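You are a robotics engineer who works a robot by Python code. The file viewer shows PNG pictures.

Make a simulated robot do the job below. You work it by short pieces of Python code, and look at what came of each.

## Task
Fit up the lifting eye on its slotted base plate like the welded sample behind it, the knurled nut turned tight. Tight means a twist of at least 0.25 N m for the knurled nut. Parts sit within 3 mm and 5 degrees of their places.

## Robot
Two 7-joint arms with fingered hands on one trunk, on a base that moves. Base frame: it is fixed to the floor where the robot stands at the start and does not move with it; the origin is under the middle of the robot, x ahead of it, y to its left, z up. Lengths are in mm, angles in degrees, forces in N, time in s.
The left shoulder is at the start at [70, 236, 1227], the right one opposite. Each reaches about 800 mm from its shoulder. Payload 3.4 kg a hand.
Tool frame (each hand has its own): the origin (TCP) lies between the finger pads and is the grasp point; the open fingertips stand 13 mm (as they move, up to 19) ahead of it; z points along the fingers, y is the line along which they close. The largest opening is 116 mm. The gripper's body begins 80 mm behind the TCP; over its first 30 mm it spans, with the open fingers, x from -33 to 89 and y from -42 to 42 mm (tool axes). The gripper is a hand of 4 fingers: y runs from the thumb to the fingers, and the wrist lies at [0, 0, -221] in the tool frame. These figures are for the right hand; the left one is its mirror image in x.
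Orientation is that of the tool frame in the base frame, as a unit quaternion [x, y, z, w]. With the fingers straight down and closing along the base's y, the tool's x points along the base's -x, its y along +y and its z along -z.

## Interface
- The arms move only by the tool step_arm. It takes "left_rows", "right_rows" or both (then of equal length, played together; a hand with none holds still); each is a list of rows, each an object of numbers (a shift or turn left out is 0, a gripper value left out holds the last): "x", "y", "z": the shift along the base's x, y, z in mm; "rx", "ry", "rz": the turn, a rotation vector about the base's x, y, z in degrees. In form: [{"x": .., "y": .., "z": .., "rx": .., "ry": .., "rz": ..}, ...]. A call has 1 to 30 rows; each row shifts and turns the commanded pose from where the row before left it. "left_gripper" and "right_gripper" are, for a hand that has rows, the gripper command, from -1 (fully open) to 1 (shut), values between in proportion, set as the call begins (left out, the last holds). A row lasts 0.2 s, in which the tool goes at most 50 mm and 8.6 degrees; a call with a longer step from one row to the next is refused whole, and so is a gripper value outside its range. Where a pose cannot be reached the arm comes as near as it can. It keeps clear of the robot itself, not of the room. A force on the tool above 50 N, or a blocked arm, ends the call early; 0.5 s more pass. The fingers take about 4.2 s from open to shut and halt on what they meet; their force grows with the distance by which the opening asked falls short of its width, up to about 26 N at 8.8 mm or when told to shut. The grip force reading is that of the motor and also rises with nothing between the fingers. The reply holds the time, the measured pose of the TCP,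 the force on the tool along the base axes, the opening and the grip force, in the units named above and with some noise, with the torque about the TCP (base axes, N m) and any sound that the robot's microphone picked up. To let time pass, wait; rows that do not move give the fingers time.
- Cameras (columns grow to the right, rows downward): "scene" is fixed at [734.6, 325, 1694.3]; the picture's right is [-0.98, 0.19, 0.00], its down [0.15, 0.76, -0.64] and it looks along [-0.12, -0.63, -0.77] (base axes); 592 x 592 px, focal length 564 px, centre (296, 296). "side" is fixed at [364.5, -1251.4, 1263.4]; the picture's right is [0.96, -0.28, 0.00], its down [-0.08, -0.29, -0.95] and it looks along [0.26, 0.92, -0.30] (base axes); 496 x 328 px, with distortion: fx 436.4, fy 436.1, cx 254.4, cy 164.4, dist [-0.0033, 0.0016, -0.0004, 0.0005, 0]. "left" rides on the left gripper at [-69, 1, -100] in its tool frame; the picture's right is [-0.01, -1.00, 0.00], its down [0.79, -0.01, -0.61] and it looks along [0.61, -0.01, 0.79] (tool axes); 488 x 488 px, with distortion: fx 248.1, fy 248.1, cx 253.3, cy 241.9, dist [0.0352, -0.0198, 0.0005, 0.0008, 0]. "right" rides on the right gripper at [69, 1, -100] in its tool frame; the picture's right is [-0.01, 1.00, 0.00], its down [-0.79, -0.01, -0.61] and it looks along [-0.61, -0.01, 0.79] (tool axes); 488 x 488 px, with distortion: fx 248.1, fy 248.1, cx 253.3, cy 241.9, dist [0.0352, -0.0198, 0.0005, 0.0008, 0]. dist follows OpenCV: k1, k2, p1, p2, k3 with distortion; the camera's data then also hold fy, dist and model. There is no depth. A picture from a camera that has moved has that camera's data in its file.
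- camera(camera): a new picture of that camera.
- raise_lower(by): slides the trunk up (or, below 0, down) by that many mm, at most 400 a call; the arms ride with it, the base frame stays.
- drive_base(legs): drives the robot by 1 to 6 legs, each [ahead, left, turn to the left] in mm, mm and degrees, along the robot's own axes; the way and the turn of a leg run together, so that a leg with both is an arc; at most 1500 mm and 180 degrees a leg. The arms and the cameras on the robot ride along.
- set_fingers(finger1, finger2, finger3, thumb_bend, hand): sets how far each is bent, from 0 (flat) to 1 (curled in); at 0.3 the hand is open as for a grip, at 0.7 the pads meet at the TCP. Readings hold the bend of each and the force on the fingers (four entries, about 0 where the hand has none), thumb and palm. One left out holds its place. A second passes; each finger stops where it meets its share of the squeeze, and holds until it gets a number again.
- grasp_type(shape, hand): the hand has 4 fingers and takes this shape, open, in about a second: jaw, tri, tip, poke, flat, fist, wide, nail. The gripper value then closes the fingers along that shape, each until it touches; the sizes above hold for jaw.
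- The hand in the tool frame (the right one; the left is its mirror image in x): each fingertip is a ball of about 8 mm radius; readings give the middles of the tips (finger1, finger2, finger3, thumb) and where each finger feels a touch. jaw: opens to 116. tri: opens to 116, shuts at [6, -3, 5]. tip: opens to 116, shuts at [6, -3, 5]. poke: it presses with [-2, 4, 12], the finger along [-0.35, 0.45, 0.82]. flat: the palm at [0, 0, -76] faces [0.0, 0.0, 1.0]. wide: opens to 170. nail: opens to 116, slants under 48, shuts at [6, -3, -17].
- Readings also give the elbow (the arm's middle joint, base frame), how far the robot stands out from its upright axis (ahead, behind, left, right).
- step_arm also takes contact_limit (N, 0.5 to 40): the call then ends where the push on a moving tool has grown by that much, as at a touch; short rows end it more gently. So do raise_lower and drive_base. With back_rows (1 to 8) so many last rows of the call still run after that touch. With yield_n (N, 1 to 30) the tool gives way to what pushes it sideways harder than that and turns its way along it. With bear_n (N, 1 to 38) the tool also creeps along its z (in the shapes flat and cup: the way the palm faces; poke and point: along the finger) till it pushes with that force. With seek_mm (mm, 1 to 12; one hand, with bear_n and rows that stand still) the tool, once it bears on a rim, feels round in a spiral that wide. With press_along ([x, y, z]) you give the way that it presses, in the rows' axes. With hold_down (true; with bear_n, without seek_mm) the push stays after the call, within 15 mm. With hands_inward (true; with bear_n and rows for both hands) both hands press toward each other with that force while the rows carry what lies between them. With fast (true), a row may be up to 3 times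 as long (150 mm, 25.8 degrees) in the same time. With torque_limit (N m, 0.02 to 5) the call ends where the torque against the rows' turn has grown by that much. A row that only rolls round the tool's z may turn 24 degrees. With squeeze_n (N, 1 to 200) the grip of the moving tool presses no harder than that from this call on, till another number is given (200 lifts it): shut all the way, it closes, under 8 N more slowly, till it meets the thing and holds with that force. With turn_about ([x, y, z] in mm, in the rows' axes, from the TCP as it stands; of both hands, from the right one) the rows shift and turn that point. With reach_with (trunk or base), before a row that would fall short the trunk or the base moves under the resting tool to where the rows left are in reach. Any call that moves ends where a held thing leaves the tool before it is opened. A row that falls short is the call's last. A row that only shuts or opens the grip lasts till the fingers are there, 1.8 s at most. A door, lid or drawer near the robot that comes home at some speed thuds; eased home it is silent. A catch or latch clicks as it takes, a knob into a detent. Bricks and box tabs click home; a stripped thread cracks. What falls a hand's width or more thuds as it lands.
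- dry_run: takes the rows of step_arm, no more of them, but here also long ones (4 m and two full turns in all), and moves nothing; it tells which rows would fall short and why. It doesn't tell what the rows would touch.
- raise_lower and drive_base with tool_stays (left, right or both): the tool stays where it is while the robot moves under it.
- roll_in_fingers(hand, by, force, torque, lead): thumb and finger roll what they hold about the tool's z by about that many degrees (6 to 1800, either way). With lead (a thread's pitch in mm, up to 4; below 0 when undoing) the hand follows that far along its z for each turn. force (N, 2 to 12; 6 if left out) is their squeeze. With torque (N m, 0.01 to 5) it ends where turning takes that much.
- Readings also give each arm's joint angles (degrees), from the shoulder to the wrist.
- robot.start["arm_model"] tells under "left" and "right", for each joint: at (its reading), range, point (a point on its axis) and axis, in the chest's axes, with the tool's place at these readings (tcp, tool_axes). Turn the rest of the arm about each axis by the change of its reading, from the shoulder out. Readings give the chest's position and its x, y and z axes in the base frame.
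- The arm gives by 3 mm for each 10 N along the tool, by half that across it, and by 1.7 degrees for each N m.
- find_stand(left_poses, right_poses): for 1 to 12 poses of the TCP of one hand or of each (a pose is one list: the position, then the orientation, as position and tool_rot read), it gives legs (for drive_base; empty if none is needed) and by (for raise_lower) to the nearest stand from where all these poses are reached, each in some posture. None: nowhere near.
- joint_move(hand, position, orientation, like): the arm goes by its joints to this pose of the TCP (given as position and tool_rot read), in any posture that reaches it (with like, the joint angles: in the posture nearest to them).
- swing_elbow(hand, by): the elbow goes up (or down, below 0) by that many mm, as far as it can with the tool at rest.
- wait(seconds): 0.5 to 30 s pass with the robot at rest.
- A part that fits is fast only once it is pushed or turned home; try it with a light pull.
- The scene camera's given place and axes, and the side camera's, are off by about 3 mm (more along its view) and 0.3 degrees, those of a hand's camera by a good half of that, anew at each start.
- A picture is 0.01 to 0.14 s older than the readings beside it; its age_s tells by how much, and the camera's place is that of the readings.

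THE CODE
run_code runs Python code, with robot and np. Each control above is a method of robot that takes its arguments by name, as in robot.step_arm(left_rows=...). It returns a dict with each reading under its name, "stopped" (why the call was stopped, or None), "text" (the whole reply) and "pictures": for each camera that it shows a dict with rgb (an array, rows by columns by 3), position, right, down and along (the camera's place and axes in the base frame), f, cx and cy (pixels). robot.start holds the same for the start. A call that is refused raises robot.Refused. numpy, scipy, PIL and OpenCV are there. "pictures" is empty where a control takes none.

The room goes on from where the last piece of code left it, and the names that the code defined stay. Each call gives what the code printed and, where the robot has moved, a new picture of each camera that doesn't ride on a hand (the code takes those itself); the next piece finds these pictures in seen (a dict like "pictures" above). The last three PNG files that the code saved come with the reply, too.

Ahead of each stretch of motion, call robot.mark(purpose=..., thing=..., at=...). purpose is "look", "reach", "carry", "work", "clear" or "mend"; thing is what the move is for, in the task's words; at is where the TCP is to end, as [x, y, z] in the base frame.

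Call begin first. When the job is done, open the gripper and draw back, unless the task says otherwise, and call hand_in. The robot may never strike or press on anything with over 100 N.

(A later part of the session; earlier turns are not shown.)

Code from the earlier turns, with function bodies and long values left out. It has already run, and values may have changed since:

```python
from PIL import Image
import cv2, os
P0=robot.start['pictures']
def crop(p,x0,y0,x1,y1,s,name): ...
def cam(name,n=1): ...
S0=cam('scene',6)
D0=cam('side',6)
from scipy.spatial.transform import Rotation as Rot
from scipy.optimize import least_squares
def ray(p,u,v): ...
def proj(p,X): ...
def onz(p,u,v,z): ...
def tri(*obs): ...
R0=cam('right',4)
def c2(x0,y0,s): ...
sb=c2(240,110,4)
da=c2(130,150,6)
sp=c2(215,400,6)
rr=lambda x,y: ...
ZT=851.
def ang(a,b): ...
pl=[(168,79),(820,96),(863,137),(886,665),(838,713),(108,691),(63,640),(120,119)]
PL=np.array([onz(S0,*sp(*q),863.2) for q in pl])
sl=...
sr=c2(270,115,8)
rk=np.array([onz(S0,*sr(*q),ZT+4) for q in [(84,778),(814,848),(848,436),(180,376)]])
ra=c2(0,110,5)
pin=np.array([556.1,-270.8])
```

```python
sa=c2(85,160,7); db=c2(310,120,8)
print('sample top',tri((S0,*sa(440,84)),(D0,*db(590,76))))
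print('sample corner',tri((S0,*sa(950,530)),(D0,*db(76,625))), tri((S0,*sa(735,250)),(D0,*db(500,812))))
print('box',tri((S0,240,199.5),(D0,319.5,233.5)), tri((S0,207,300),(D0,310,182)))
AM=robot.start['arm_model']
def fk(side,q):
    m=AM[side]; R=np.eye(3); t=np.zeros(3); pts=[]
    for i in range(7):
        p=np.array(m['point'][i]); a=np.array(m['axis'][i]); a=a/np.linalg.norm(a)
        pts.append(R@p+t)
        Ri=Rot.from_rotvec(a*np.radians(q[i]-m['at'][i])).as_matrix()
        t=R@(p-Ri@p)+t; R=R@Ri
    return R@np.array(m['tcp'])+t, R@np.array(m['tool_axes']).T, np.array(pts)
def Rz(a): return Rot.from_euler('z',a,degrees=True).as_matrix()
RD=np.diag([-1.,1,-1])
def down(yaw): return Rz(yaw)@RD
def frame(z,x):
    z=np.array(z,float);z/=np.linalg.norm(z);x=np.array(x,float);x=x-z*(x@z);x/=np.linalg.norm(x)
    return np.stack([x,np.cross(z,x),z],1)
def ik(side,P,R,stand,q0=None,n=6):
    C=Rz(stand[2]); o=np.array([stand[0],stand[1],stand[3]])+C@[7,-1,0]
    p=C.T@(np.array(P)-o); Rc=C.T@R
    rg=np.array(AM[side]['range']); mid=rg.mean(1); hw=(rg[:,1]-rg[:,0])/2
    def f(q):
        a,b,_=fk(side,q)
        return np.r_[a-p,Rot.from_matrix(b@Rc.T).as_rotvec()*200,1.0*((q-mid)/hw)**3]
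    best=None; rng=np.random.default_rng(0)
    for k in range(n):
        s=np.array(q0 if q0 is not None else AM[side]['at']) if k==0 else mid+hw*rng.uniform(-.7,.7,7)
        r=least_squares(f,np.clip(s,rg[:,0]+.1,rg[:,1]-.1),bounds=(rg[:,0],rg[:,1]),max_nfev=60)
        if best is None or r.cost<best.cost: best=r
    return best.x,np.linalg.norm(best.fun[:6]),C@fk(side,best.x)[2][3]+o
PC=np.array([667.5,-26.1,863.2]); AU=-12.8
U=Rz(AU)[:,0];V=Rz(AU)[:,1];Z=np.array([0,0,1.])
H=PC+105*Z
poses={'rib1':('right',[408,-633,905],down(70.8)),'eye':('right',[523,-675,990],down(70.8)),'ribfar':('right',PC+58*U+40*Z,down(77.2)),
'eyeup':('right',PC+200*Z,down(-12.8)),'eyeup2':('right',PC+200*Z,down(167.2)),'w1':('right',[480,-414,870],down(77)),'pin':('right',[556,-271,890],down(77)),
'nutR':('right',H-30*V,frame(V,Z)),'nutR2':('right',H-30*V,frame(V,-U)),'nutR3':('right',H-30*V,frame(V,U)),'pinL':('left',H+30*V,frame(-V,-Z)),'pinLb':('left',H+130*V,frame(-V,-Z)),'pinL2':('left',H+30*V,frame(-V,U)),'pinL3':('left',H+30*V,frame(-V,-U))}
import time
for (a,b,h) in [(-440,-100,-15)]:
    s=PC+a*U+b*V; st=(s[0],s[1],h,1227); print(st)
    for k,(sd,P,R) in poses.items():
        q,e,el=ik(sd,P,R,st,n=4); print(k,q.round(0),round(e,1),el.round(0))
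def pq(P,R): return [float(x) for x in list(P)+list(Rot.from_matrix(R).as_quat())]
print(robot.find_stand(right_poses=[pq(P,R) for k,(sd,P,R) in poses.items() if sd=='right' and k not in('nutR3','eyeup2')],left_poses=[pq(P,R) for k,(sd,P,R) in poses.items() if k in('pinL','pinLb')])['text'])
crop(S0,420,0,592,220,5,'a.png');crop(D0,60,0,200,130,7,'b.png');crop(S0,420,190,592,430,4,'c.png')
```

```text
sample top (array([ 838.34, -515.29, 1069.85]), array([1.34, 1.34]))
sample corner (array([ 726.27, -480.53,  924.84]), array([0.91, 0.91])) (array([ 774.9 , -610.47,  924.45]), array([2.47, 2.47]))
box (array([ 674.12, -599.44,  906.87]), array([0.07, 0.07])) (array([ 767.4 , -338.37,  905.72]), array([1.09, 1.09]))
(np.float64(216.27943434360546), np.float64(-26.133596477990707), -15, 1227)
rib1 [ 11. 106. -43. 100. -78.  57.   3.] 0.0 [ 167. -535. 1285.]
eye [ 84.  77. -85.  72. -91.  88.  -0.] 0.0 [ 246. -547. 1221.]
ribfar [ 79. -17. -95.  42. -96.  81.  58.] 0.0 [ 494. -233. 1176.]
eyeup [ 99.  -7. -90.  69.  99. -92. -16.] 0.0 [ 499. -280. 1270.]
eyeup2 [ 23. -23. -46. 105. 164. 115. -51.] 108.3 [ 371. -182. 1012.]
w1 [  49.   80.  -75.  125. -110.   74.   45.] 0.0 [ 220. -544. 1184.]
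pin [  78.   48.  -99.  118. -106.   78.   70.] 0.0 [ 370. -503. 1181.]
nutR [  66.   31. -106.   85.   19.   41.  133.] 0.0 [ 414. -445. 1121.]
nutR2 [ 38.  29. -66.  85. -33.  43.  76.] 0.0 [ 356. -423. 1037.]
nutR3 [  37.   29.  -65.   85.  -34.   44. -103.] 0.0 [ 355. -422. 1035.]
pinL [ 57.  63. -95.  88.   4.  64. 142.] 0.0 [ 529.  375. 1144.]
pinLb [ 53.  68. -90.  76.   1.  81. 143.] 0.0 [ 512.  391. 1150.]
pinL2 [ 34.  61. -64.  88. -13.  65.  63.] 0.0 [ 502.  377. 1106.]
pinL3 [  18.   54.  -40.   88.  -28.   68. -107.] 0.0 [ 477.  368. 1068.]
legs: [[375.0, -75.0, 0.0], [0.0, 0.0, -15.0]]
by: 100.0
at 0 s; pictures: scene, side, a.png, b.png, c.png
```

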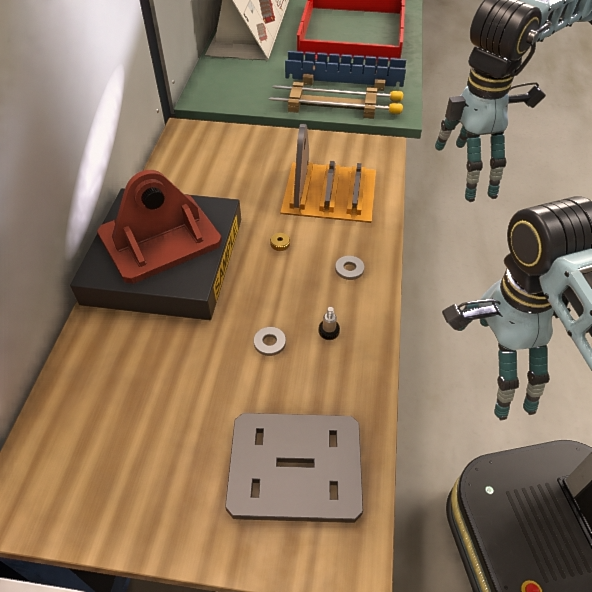

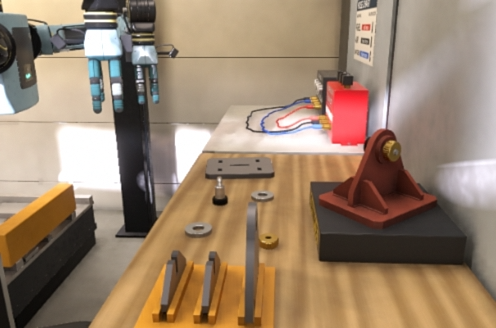

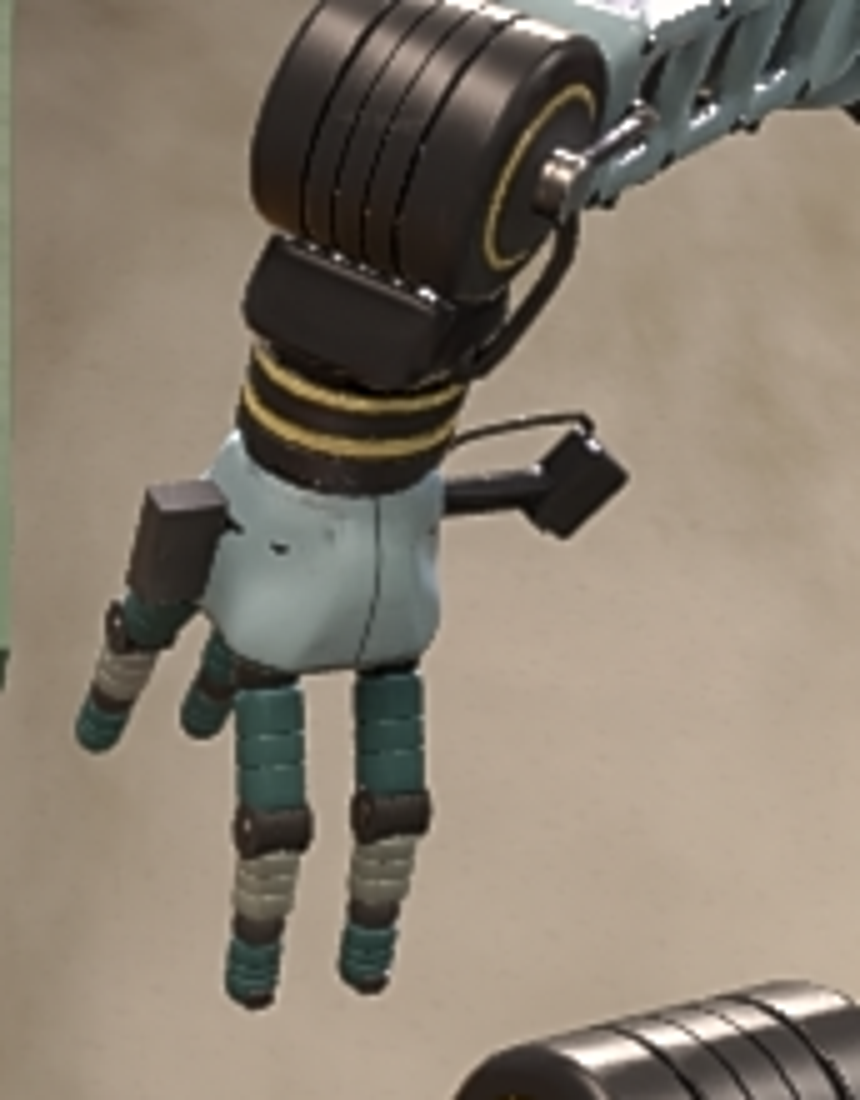

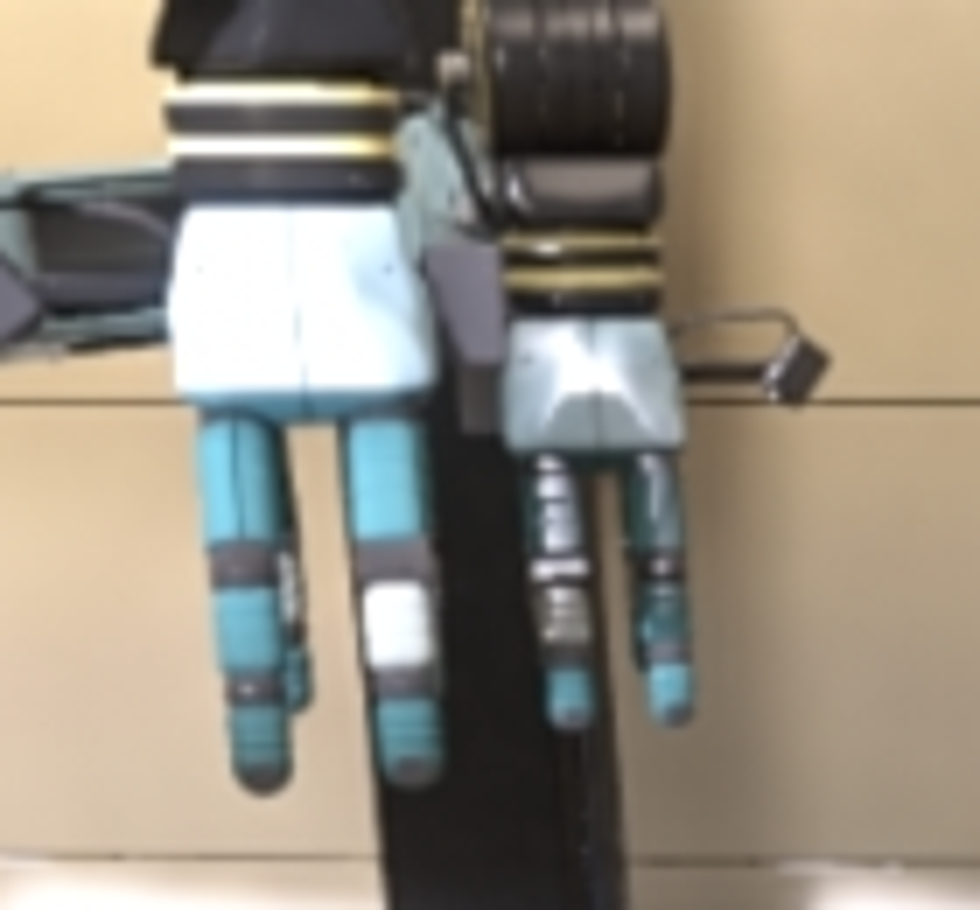

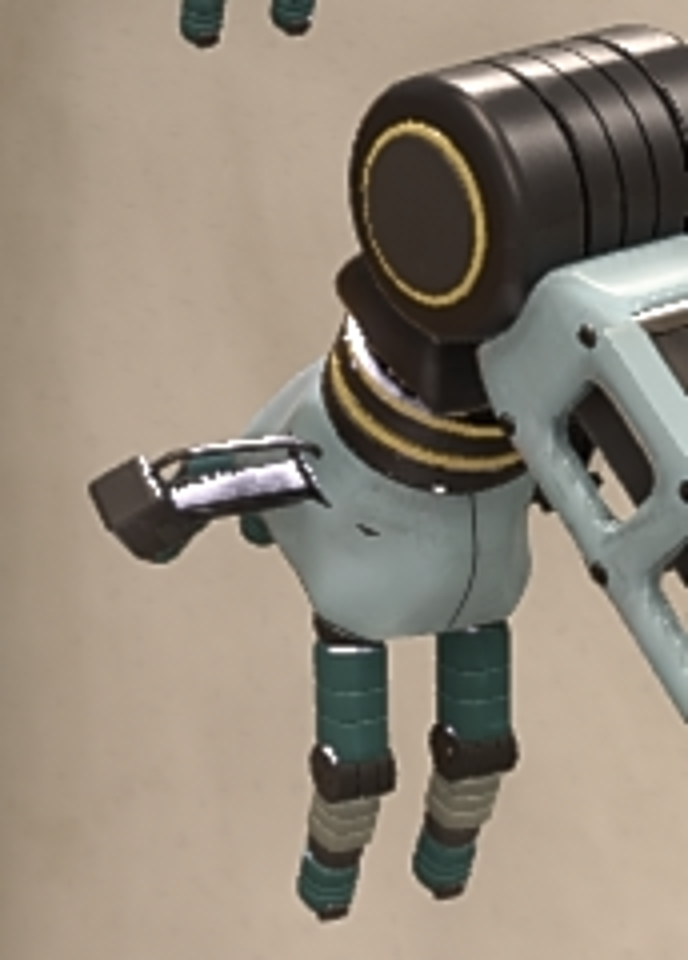

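```python
seedR=[70,40,-85,90,-90,80,60]
keys=['rib1','eye','ribfar','eyeup','w1','pin','nutR2','pinL2']
poses['eyelift']=('right',[523,-675,1090],down(70.8)); keys.append('eyelift')
poses['pinLb2']=('left',H+130*V,frame(-V,U)); keys.append('pinLb2')
N=Rz(-19.2)[:,0]
for st in [(290,-30,-15,1227),(300,0,-15,1227),(300,-30,-10,1227),(320,-20,-13,1260)]:
    print(st,'edge dist',(np.array([570-st[0],166-st[1],0])@N).round())
    for k in keys:
        sd,P,R=poses[k]; q,e,el=ik(sd,P,R,st,q0=seedR,n=1); print('  ',k,q.round(0),round(e,1),el.round(0))
print(tri((D0,38,80),(S0,591,300)))
o,r=ray(D0,38,80); print([o+r*(y-o[1])/r[1] for y in(-100,0,100)])
```

```text
(290, -30, -15, 1227) edge dist 200.0
   rib1 [ 32. 115. -70. 108. -77.  51.  -3.] 0.0 [ 195. -516. 1311.]
   eye [ 29.  94. -35.  88. -86.  84.  -1.] 0.0 [ 248. -546. 1242.]
   ribfar [  82.   -5. -100.   74.  -95.   79.   78.] 0.0 [ 572. -296. 1185.]
   eyeup [ 127.   -6. -113.   90.  -50.   68.  169.] 0.0 [ 529. -280. 1381.]
   w1 [   4.   96.  -39.  138. -113.   62.   49.] 0.0 [ 251. -547. 1243.]
   pin [  72.   58.  -97.  134. -113.   81.   77.] 0.0 [ 401. -527. 1172.]
   nutR2 [ 28.  39. -64. 103. -37.  37.  77.] 0.0 [ 376. -454. 1031.]
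   pinL2 [ 16.  70. -54. 105. -13.  57.  58.] 0.0 [ 535.  406. 1119.]
   eyelift [  4. 111. -11.  85. -68.  86.  -4.] 0.0 [ 255. -530. 1324.]
   pinLb2 [ 15.  78. -54.  94.  -6.  74.  53.] 0.0 [ 528.  423. 1153.]
(300, 0, -15, 1227) edge dist 200.0
   rib1 [ 31. 114. -70. 101. -73.  52. -10.] 0.0 [ 208. -489. 1306.]
   eye [ 22.  92. -28.  80. -87.  85.  -7.] 0.0 [ 263. -517. 1236.]
   ribfar [  83.    2. -101.   82.  -95.   78.   79.] 0.0 [ 578. -298. 1191.]
   eyeup [ 131.   -1. -116.   98.  -48.   65.  167.] 0.0 [ 526. -272. 1397.]
   w1 [  15.  101.  -52.  135. -109.   57.   42.] 0.0 [ 249. -512. 1264.]
   pin [  67.   65.  -92.  136. -114.   81.   71.] 0.0 [ 374. -508. 1172.]
   nutR2 [ 26.  44. -62. 105. -34.  40.  74.] 0.0 [ 368. -440. 1041.]
   pinL2 [ 17.  66. -54. 107. -16.  52.  60.] 0.0 [ 548.  428. 1105.]
   eyelift [ 81.  89. -65.  78. -93. 105.  -7.] 0.0 [ 273. -519. 1235.]
   pinLb2 [ 15.  76. -54.  99.  -7.  68.  53.] 0.0 [ 538.  451. 1147.]
(300, -30, -10, 1227) edge dist 191.0
   rib1 [ 32. 123. -79. 110. -70.  44.  -9.] 0.0 [ 229. -505. 1337.]
   eye [ 42. 106. -58.  92. -78.  76.  -3.] 0.0 [ 260. -535. 1278.]
   ribfar [  84.    3. -101.   84.  -95.   78.   84.] 0.0 [ 603. -310. 1192.]
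   eyeup [ 134.   -2. -118.   98.  -44.   62.  170.] 0.0 [ 541. -275. 1407.]
   w1 [  19.  107.  -61.  142. -114.   52.   51.] 0.0 [ 281. -538. 1286.]
   pin [  64.   67.  -92.  140. -117.   82.   79.] 0.0 [ 409. -532. 1168.]
   nutR2 [ 22.  46. -61. 109. -33.  33.  72.] 0.0 [ 391. -468. 1041.]
   pinL2 [ 22.  63. -57. 103. -19.  58.  63.] 0.0 [ 522.  408. 1098.]
   eyelift [ 46. 108. -44.  89. -78.  93.  -4.] 0.0 [ 255. -532. 1288.]
   pinLb2 [ 23.  72. -58.  93. -12.  74.  58.] 0.0 [ 514.  429. 1133.]
(320, -20, -13, 1260) edge dist 175.0
   rib1 [ 22. 117. -74. 105. -69.  39. -12.] 0.0 [ 252. -508. 1357.]
   eye [ 37. 102. -56.  89. -79.  72.  -5.] 0.0 [ 270. -529. 1299.]
   ribfar [  78.    2. -102.   84. -101.   77.   84.] 0.0 [ 604. -309. 1199.]
   eyeup [ 133.   -5. -120.  102.  -46.   56.  171.] 0.0 [ 551. -264. 1436.]
   w1 [  13.  101.  -61.  137. -120.   51.   51.] 0.0 [ 285. -534. 1293.]
   pin [  56.   65.  -92.  138. -124.   79.   76.] 0.0 [ 400. -523. 1183.]
   nutR2 [ 18.  43. -60. 104. -36.  38.  69.] 0.0 [ 380. -448. 1059.]
   pinL2 [ 14.  64. -56. 103. -17.  56.  55.] 0.0 [ 548.  412. 1127.]
   eyelift [ 47. 104. -48.  89. -80.  90.  -5.] 0.0 [ 258. -525. 1306.]
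   pinLb2 [ 15.  73. -57.  94. -10.  72.  50.] 0.0 [ 543.  433. 1164.]
(array([ 193.89,  -92.17, 1109.74]), array([47.22, 47.22]))
[array([ 159.34, -100.  , 1141.34]), array([ 141.52,    0.  , 1130.74]), array([ 123.7 ,  100.  , 1120.14])]
at 0 s; pictures: none, as the robot has not moved
```

```python
ST=robot.start
def show(r,sides=('right',)):
    global ST; ST=r
    print('t',r['time_s'],'stopped',r['stopped'])
    for s in sides:
        print(s,'P',r[s+'_position'],'q',r[s+'_tool_rot'],'F',r[s+'_wrist_force'],'T',r[s+'_ft_torque'],'w',r[s+'_gripper_width'],'g',r[s+'_finger_force'])
        print('   ff',r[s+'_finger forces'],'tips',r[s+'_fingertips'],'j',r[s+'_joint angles'],'el',r[s+'_elbow'])
    ex=[l for l in r['text'].split('\n') if l.split(':')[0] not in robot.start]
    print('  ',' | '.join(ex))
robot.mark(purpose='reach',thing='first cross rib of the lifting eye',at=[408,-633,905])
r=robot.drive_base(legs=[[277,36,-15]])
show(r,('left','right'));print(r['robot x, y, heading'],r['chest position'])
R1=cam('right',3);L1=cam('left',3)
Image.fromarray(np.hstack([L1['rgb'],R1['rgb']])).resize((1464,732),Image.BICUBIC).save('c.png')
```

```text
t 2.7 stopped None
left P [676.6, -125.4, 1085.3] q [0.128, 0.992, 0.001, -0.002] F [-0.1, -0.7, -0.2] T [0.02, -0.02, 0.04] w 115.8 g 0.1
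   ff [0.0, 0.1, 0.0, 0.1, 0.0, 0.0] tips [[-18.7, 66.6, 4.5], [18.3, 66.6, 4.7], [18.8, -66.3, 5.4], [-19.2, -65.8, 5.2]] j [93.6, 13.6, -79.6, 95.3, -85.4, 100.9, -7.6] el [683.0, 175.0, 1248.2]
right P [507.0, -426.2, 1127.7] q [0.128, 0.992, 0.001, -0.002] F [-0.3, 0.1, 0.0] T [-0.03, -0.02, 0.02] w 116.0 g 0.1
   ff [0.1, 0.0, 0.0, 0.0, 0.0, 0.0] tips [[18.1, 66.3, 4.5], [-18.9, 65.8, 4.7], [-19.2, -65.2, 5.0], [18.9, -65.3, 4.8]] j [27.9, 109.4, -9.5, 128.4, -64.3, 94.1, 123.0] el [211.6, -492.4, 1316.4]
   
[282.0, 0.2, -14.6] [285.3, -3.1, 1226.0]
at 3 s; pictures: scene, side, c.png
```

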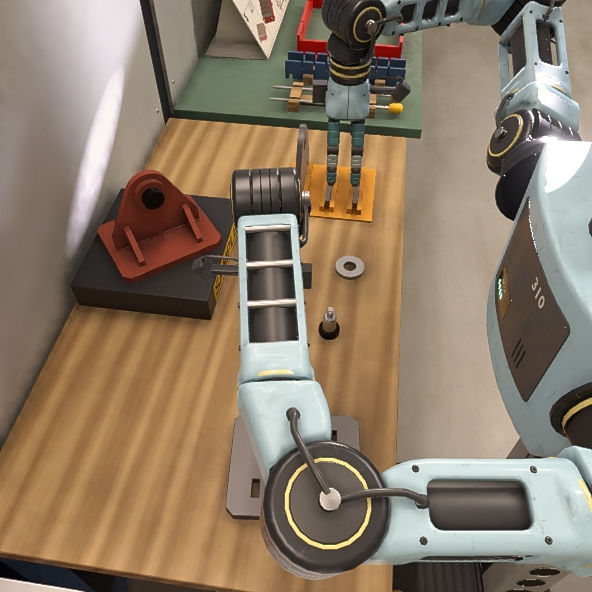

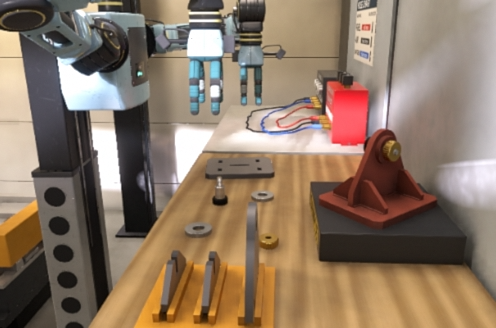

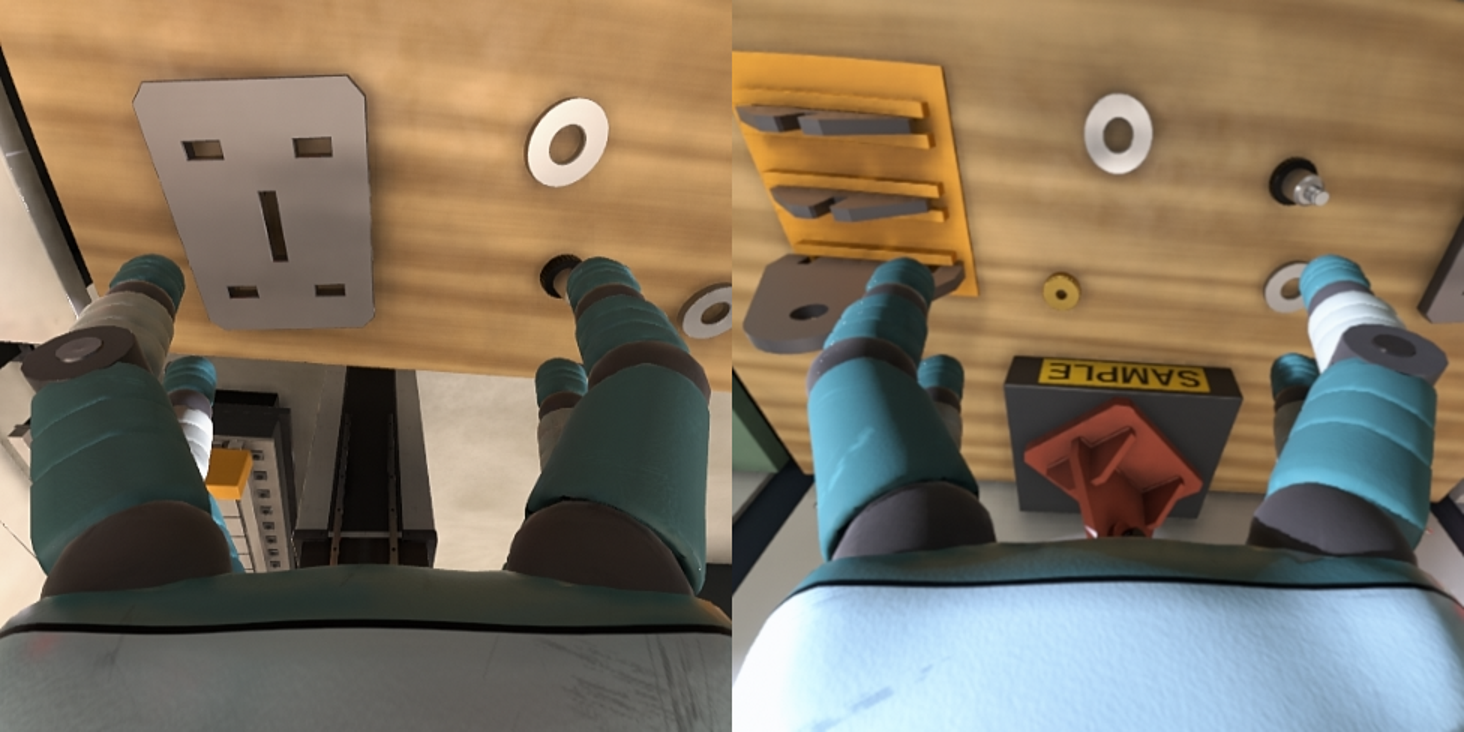

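```python
ll=lambda x,y:(x/1.5-.5,y/1.5-.5)
for nm,p,q,z in [('w1 R',R1,rr(1118,134),857),('w1 L',L1,ll(715,310),857),('w2 L',L1,ll(567.5,143),857),('w2 R',R1,rr(1292,288),857),('nut R',R1,rr(1061,294),864),('pin R',R1,rr(1322,198),914),
 ('s',L1,ll(203,150),863),('s',L1,ll(312,147),863),('s',L1,ll(243,292),863),('s',L1,ll(329.5,290),863),('c',L1,ll(273,229),863)]:
    print(nm,onz(p,*q,z))
print(tri((R0,*rr(1062,322)),(R1,*rr(1118,134))),tri((R0,*rr(999,403)),(R1,*rr(1061,294))),tri((R0,*rr(1187,403)),(R1,*rr(1322,198))))
crop(R1,0,25,170,245,5,'a.png');crop(R1,220,50,410,215,5,'b.png');crop(L1,80,40,260,230,5,'c.png')
def pose(r,s): return np.array(r[s+'_position'],float),Rot.from_quat(r[s+'_tool_rot']).as_matrix()
for p,r_,s in[(R1,ST,'right'),(R0,robot.start,'right'),(L1,ST,'left')]:
    P,R=pose(r_,s); print(R.T@(p['position']-P),[np.round(R.T@p[k],4).tolist() for k in('right','down','along')])
```

```text
w1 R [ 479.38 -413.37  857.  ]
w1 L [ 482.06 -415.14  857.  ]
w2 L [ 667.68 -267.7   857.  ]
w2 R [ 665.54 -268.56  857.  ]
nut R [ 603.47 -508.98  864.  ]
pin R [ 557.55 -269.32  914.  ]
s [731.61   1.11 863.  ]
s [713.72 -79.58 863.  ]
s [616.82  26.69 863.  ]
s [599.   -53.92 863.  ]
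c [664.67 -25.65 863.  ]
(array([ 479.25, -414.42,  855.15]), array([1.07, 1.07])) (array([ 607.7 , -512.74,  853.94]), array([1., 1.])) (array([ 558.48, -268.98,  909.7 ]), array([1.48, 1.48]))
[ 67.52   0.94 -99.81] [[-0.0076, 0.9999, 0.0001], [-0.7945, -0.006, -0.6073], [-0.6071, -0.0047, 0.7945]]
[  68.7    -0.1  -101.26] [[-0.0093, 1.0, 0.0016], [-0.7945, -0.0065, -0.6072], [-0.6072, -0.0069, 0.7946]]
[ -66.91    1.59 -101.98] [[-0.01, -0.9999, 0.001], [0.7964, -0.0085, -0.6048], [0.6048, -0.0051, 0.7965]]
at 3 s; pictures: a.png, b.png, c.png
```

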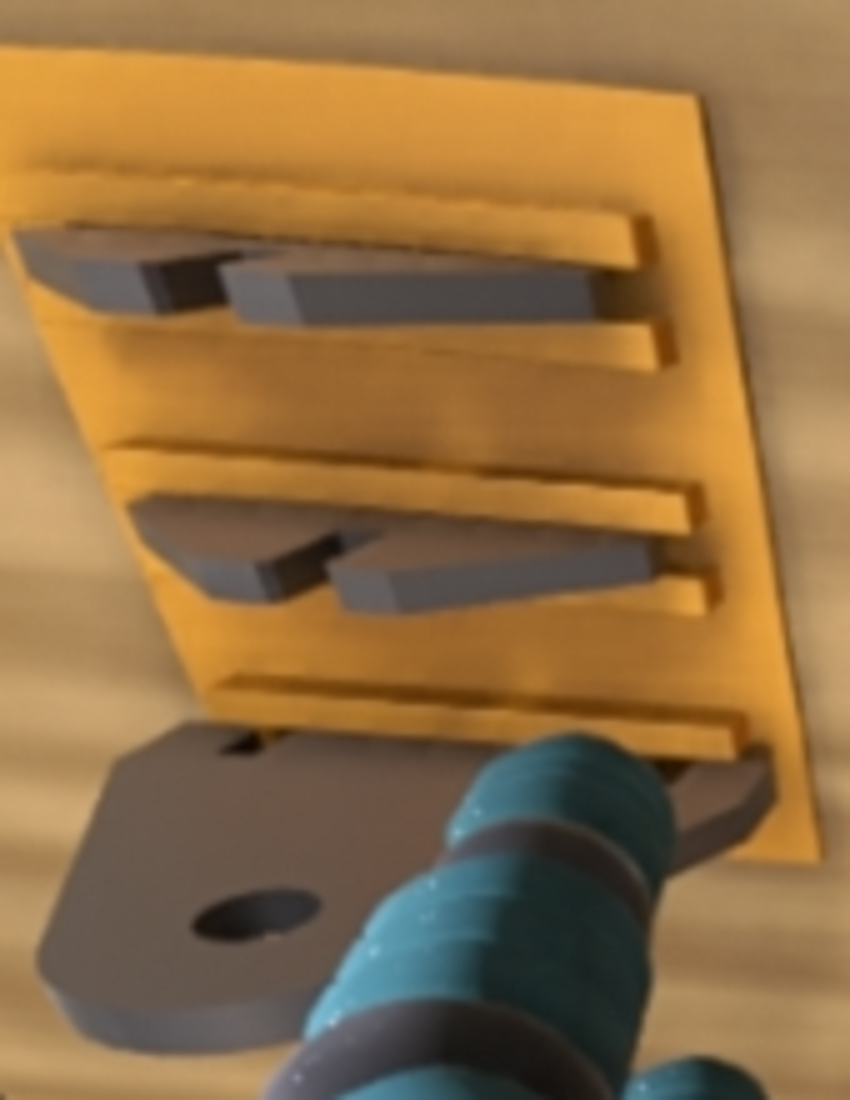

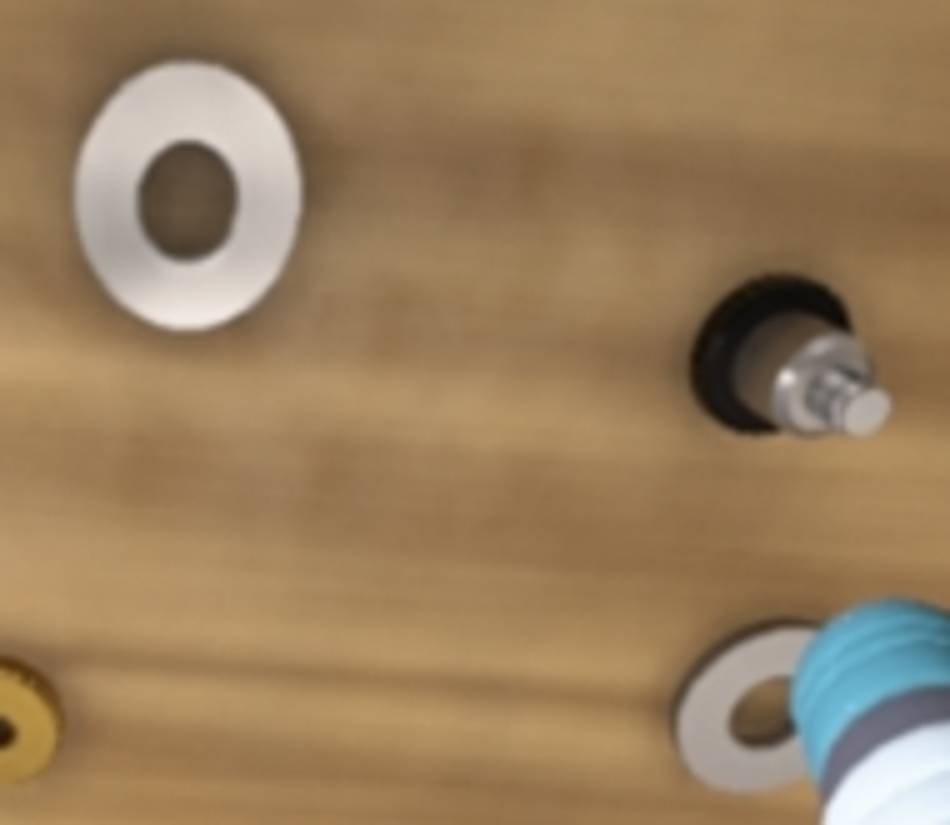

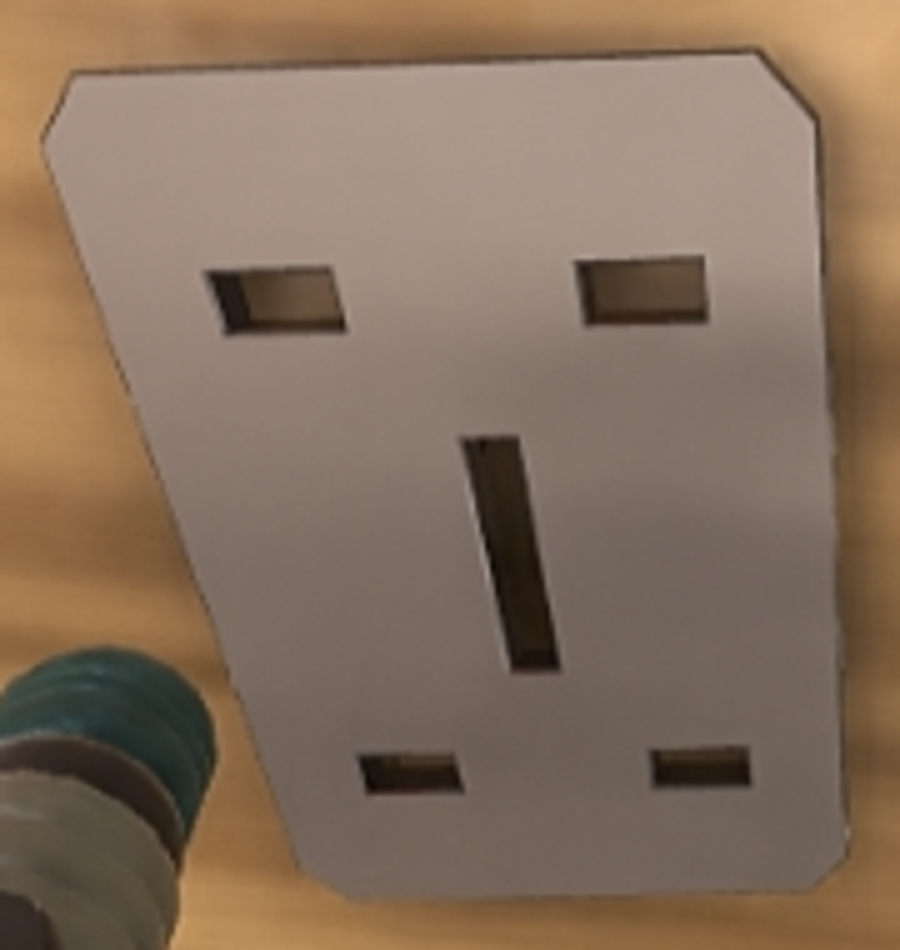

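```python
for i in range(4):
    r=robot.camera(camera='right'); print(r['right_position'],r['right_tool_rot'],r['pictures']['right']['position'],r['pictures']['right']['along'].tolist(), r['time_s'])
rb=c2(0,25,5)
print('rib1 notch -v top',tri((R0,*ra(210,405)),(R1,*rb(148,289))),onz(R1,*rb(148,289),921.5))
print('rib1 notch +v top',tri((R0,*ra(275,428)),(R1,*rb(228,293))),onz(R1,*rb(228,293),921.5))
print('rib1 peak +v',tri((R0,*ra(331,441)),(R1,*rb(295,298))),onz(R1,*rb(295,298),921.5))
print('rib2 notch -v top',tri((R0,*ra(240,581)),(R1,*rb(264,583))),onz(R1,*rb(264,583),921.5))
print('rib2 notch +v top',onz(R1,*rb(335,589),921.5),onz(R1,*rb(394,593),921.5))
def state(n=4):
    rs=[robot.camera(camera='side') for i in range(n)]
    out={}
    for s in('left','right'):
        out[s]=(np.mean([r[s+'_position'] for r in rs],0),Rot.from_quat([r[s+'_tool_rot'] for r in rs]).mean().as_matrix())
    return out
def mkrows(Ps,Rs):
    rows=[]
    for i in range(1,len(Ps)):
        d=Ps[i]-Ps[i-1]; w=np.degrees(Rot.from_matrix(Rs[i]@Rs[i-1].T).as_rotvec())
        rows.append(dict(x=float(d[0]),y=float(d[1]),z=float(d[2]),rx=float(w[0]),ry=float(w[1]),rz=float(w[2])))
    return rows
from scipy.interpolate import BSpline
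def curve(pts):
    pts=np.array(pts,float); k=min(2,len(pts)-1); n=len(pts)
    t=np.r_[np.zeros(k),np.linspace(0,1,n-k+1),np.ones(k)]
    C=BSpline(t,pts,k)(np.linspace(0,1,400)); s=np.r_[0,np.cumsum(np.linalg.norm(np.diff(C,axis=0),axis=1))]
    return C,s
def path(P0,R0_,P1,R1_,via=(),n=None,vmax=40,wmax=7.5,rspan=(0,1),ret=False):
    C,s=curve([P0,*via,P1]); w=Rot.from_matrix(R1_@R0_.T).as_rotvec()
    def gen(n):
        v=np.minimum(1,np.minimum(np.arange(n)+1,n-np.arange(n))/3.); f=np.r_[0,np.cumsum(v)]/v.sum()
        Ps=np.stack([np.interp(f*s[-1],s,C[:,j]) for j in range(3)],1)
        g=np.clip((f-rspan[0])/(rspan[1]-rspan[0]),0,1)
        return Ps,[Rot.from_rotvec(w*x).as_matrix()@R0_ for x in g],np.diff(f).max()*s[-1],np.diff(g).max()*np.degrees(np.linalg.norm(w))
    if n is None:
        for n in range(1,61):
            Ps,Rs,a,b=gen(n)
            if a<=vmax and b<=wmax: break
    Ps,Rs,a,b=gen(n)
    return (Ps,Rs) if ret else mkrows(Ps,Rs)
def gv(w): return float(np.clip(1-2*w/116.,-1,1))
s=state()
LW=PC+230*V-30*U; LW[2]=1020
RL=frame(-V,-U)
rib1=np.array([407.5,-633.5,921.5])
lr=path(*s['left'],LW,RL); rr_=path(*s['right'],rib1+[0,0,65],down(70.8),via=[rib1+[0,0,200]],n=len(lr),rspan=(0,.8))
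print(len(lr)); print(robot.dry_run(left_rows=lr,right_rows=rr_)['text'])
```

```text
Traceback (most recent call last):
  File "code9", line 3, in <module>
    r=robot.camera(camera='right'); print(r['right_position'],r['right_tool_rot'],r['pictures']['right']['position'],r['pictures']['right']['along'].tolist(), r['time_s'])
                                          ~^^^^^^^^^^^^^^^^^^
KeyError: 'right_position'
at 3 s; pictures: none, as the robot has not moved
```

```python
for i in range(4):
    r=robot.camera(camera='right'); print(list(r.keys()),r['pictures']['right']['position'],r['pictures']['right']['along'].tolist())
print(r['text'])
rb=c2(0,25,5)
print('rib1 notch -v top',tri((R0,*ra(210,405)),(R1,*rb(148,289))),onz(R1,*rb(148,289),921.5))
print('rib1 notch +v top',tri((R0,*ra(275,428)),(R1,*rb(228,293))),onz(R1,*rb(228,293),921.5))
print('rib1 peak +v',tri((R0,*ra(331,441)),(R1,*rb(295,298))),onz(R1,*rb(295,298),921.5))
print('rib2 notch -v top',tri((R0,*ra(240,581)),(R1,*rb(264,583))),onz(R1,*rb(264,583),921.5))
print('rib2 notch +v top',onz(R1,*rb(335,589),921.5),onz(R1,*rb(394,593),921.5))
def mkrows(Ps,Rs):
    rows=[]
    for i in range(1,len(Ps)):
        d=Ps[i]-Ps[i-1]; w=np.degrees(Rot.from_matrix(Rs[i]@Rs[i-1].T).as_rotvec())
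        rows.append(dict(x=float(d[0]),y=float(d[1]),z=float(d[2]),rx=float(w[0]),ry=float(w[1]),rz=float(w[2])))
    return rows
from scipy.interpolate import BSpline
def curve(pts):
    pts=np.array(pts,float); k=min(2,len(pts)-1); n=len(pts)
    t=np.r_[np.zeros(k),np.linspace(0,1,n-k+1),np.ones(k)]
    C=BSpline(t,pts,k)(np.linspace(0,1,400)); s=np.r_[0,np.cumsum(np.linalg.norm(np.diff(C,axis=0),axis=1))]
    return C,s
def path(P0,R0_,P1,R1_,via=(),n=None,vmax=40,wmax=7.5,rspan=(0,1),ret=False):
    C,s=curve([P0,*via,P1]); w=Rot.from_matrix(R1_@R0_.T).as_rotvec()
    def gen(n):
        v=np.minimum(1,np.minimum(np.arange(n)+1,n-np.arange(n))/3.); f=np.r_[0,np.cumsum(v)]/v.sum()
        Ps=np.stack([np.interp(f*s[-1],s,C[:,j]) for j in range(3)],1)
        g=np.clip((f-rspan[0])/(rspan[1]-rspan[0]),0,1)
        return Ps,[Rot.from_rotvec(w*x).as_matrix()@R0_ for x in g],np.diff(f).max()*s[-1],np.diff(g).max()*np.degrees(np.linalg.norm(w))
    if n is None:
        for n in range(1,61):
            Ps,Rs,a,b=gen(n)
            if a<=vmax and b<=wmax: break
    Ps,Rs,a,b=gen(n)
    return (Ps,Rs) if ret else mkrows(Ps,Rs)
def gv(w): return float(np.clip(1-2*w/116.,-1,1))
CMD={s:pose(ST,s) for s in('left','right')}
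LW=PC+230*V-30*U; LW[2]=1020
RL=frame(-V,-U)
rib1=np.array([407.5,-633.5,921.5])
lr=path(*CMD['left'],LW,RL); rr_=path(*CMD['right'],rib1+[0,0,65],down(70.8),via=[rib1+[0,0,200]],n=len(lr),rspan=(0,.8))
print(len(lr)); print(robot.dry_run(left_rows=lr,right_rows=rr_)['text'])
```

```text
['stopped', 'text', 'taken', 'pictures'] [ 442.3 -408.4 1227.8] [0.5831, -0.1567, -0.7971]
['stopped', 'text', 'taken', 'pictures'] [ 442.3 -408.4 1227.8] [0.5831, -0.1567, -0.7971]
['stopped', 'text', 'taken', 'pictures'] [ 442.3 -408.4 1227.8] [0.5831, -0.1567, -0.7971]
['stopped', 'text', 'taken', 'pictures'] [ 442.3 -408.4 1227.8] [0.5831, -0.1567, -0.7971]
taken
rib1 notch -v top (array([ 404.98, -644.5 ,  913.32]), array([0.24, 0.24])) [ 406.02 -638.08  921.5 ]
rib1 notch +v top (array([ 410.43, -626.93,  916.44]), array([0.72, 0.72])) [ 411.15 -622.53  921.5 ]
rib1 peak +v (array([ 414.92, -614.41,  915.55]), array([0.66, 0.66])) [ 415.63 -609.74  921.5 ]
rib2 notch -v top (array([ 461.99, -664.5 ,  913.56]), array([0.75, 0.75])) [ 461.63 -657.11  921.5 ]
rib2 notch +v top [ 467.08 -642.06  921.5 ] [ 471.41 -629.36  921.5 ]
15
every row is in reach
left fingertips at the last pose, as now bent (base frame): [[706.0, 198.0, 955.0], [668.0, 207.0, 955.0], [668.0, 206.0, 1087.0], [705.0, 198.0, 1087.0]]
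right fingertips at the last pose, as now bent (base frame): [[337.0, -628.0, 982.0], [350.0, -592.0, 982.0], [474.0, -636.0, 982.0], [462.0, -671.0, 982.0]]
at 3 s; pictures: scene, side
```

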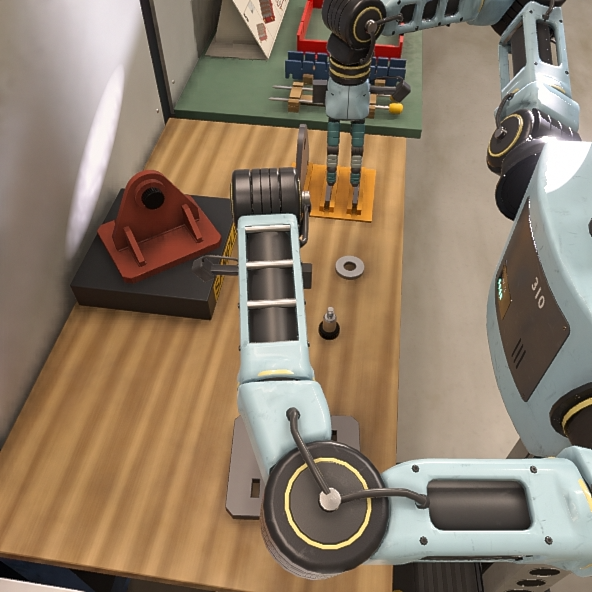

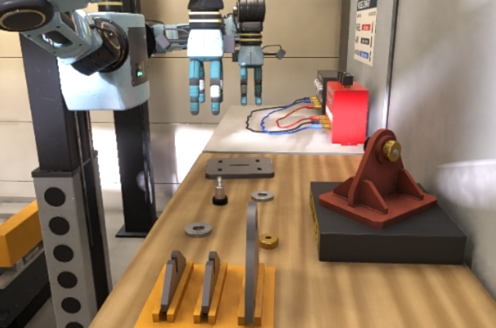

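```python
robot.mark(purpose='reach',thing='first cross rib of the lifting eye',at=[408,-633,910])
r=robot.step_arm(left_rows=lr,right_rows=rr_,right_gripper=gv(34),left_gripper=gv(60))
CMD['left']=(LW.copy(),RL);CMD['right']=(rib1+[0,0,65],down(70.8))
show(r,('left','right'));print(CMD['left'][0],CMD['right'][0])
def hcam(s,n=3):
    p=cam(s,n);p['tool']=pose(ST,s);p['tips']=np.array(ST[s+'_fingertips']);return p
R2=hcam('right');L2=hcam('left')
crop(R2,0,0,488,488,2,'a.png');crop(L2,0,0,488,488,2,'b.png')
P,R=R2['tool']; print(R.T@(R2['position']-P),[np.round(R.T@R2[k],4).tolist() for k in('right','down','along')])
```

```text
t 6.8 stopped None
left P [685.4, 208.5, 1021.7] q [0.078, 0.705, -0.701, -0.076] F [-0.1, -0.1, 0.1] T [0.03, -0.02, 0.02] w 60.5 g 0.1
   ff [0.0, 0.0, 0.0, 0.0, 0.1, 0.1] tips [[-19.2, 38.2, 4.7], [19.4, 37.9, 5.3], [19.3, -38.1, 4.6], [-19.3, -38.6, 6.1]] j [40.4, 91.2, -78.8, 93.7, 1.4, 85.5, -128.7] el [498.9, 472.3, 1214.0]
right P [404.7, -630.0, 986.8] q [-0.578, 0.816, 0.002, 0.002] F [0.5, -0.5, 0.4] T [0.02, 0.01, -0.03] w 34.1 g 0.0
   ff [0.1, 0.0, 0.0, 0.1, 0.0, 0.0] tips [[18.8, 24.6, 5.1], [-18.8, 25.2, 4.8], [-19.4, -25.7, 4.9], [18.7, -25.5, 4.4]] j [51.1, 117.2, -69.2, 104.1, -76.5, 72.0, -7.3] el [156.3, -475.6, 1297.3]
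   left joints allow a turn about the tool's z of: [40.0, -300.0] | right joints allow a turn about the tool's z of: [180.0, -160.0]
[ 689.2   204.83 1020.  ] [ 407.5 -633.5  986.5]
[  67.9    -0.56 -100.38] [[-0.0091, 1.0, 0.0005], [-0.7971, -0.0069, -0.6038], [-0.6038, -0.0061, 0.7971]]
at 7 s; pictures: scene, side, a.png, b.png
```

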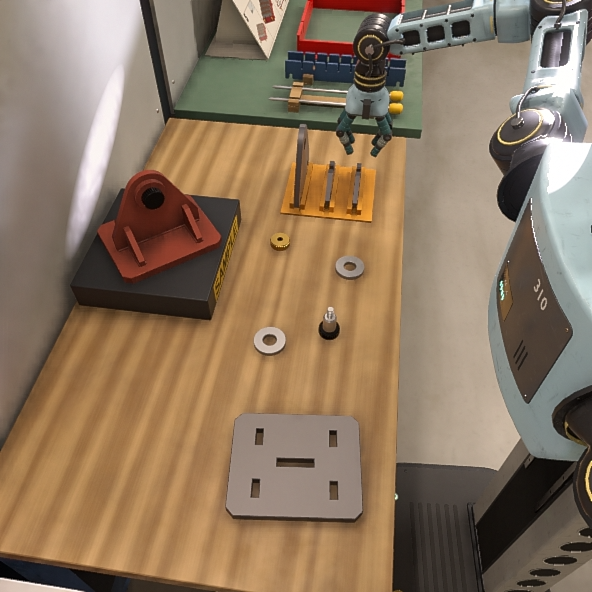

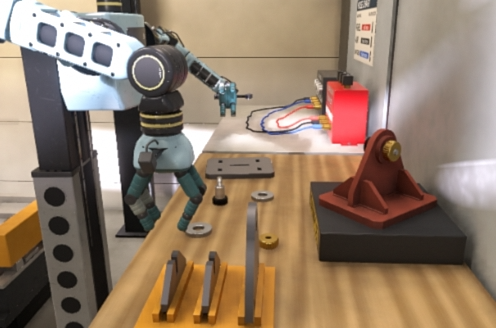

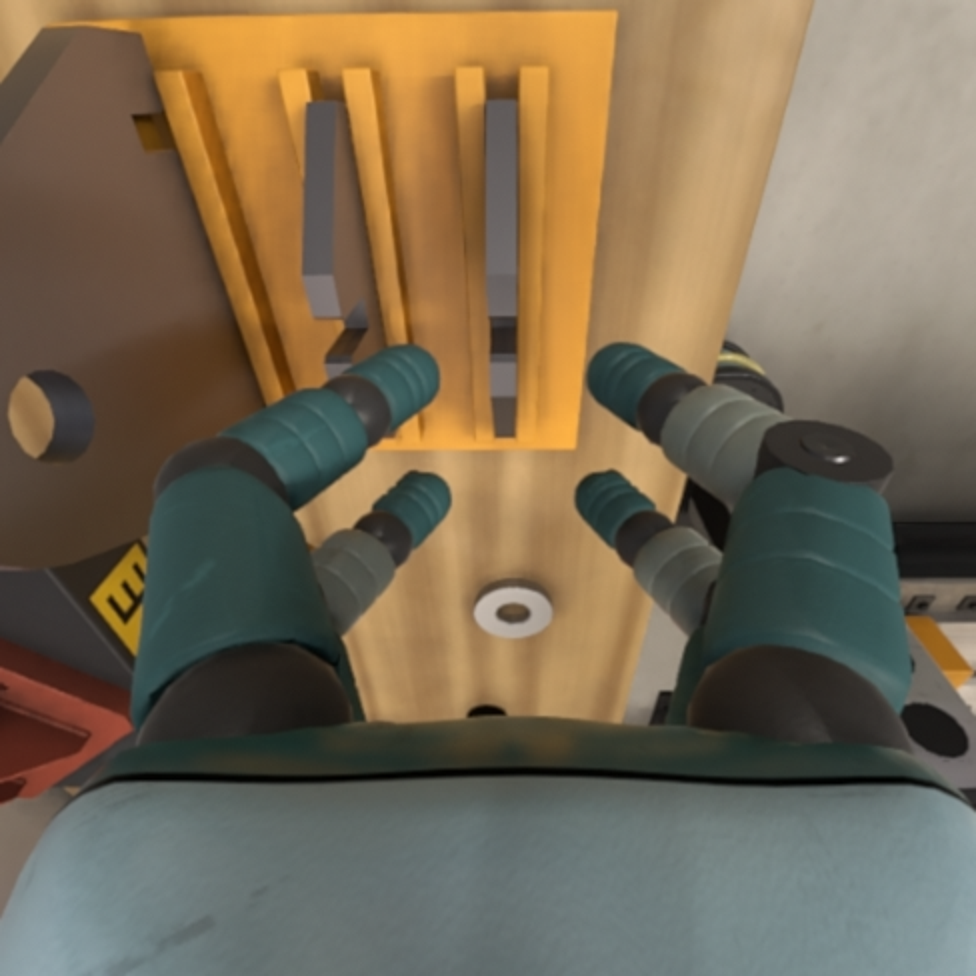

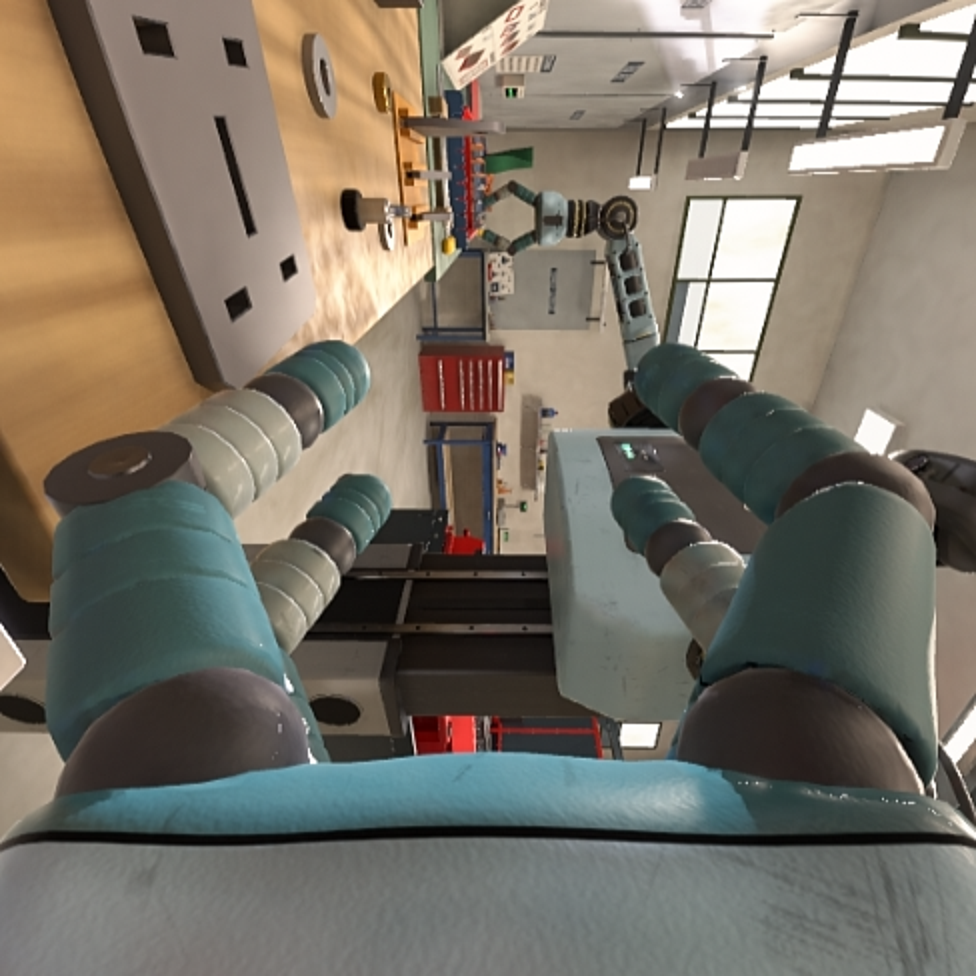

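```python
print(ST['robot x, y, heading'],ST['chest position'],ST['chest axes'])
crop(R2,130,20,330,270,4,'a.png')
D1=cam('side',4);crop(D1,110,130,290,328,5,'b.png')
crop(R2,0,0,160,300,4,'c.png')
P,R=R2['tool']
print((proj(R2,P+R2['tips']@R.T)+.5-[130,20])*4)
```

```text
[282.1, 0.2, -14.6] [284.5, -1.3, 1225.6] [[0.9672, -0.2539, -0.001], [0.2539, 0.9672, 0.0002], [0.0009, -0.0004, 1.0]]
[[720.24 672.92]
 [689.63 929.3 ]
 [318.81 934.63]
 [280.81 680.18]]
at 7 s; pictures: a.png, b.png, c.png
```

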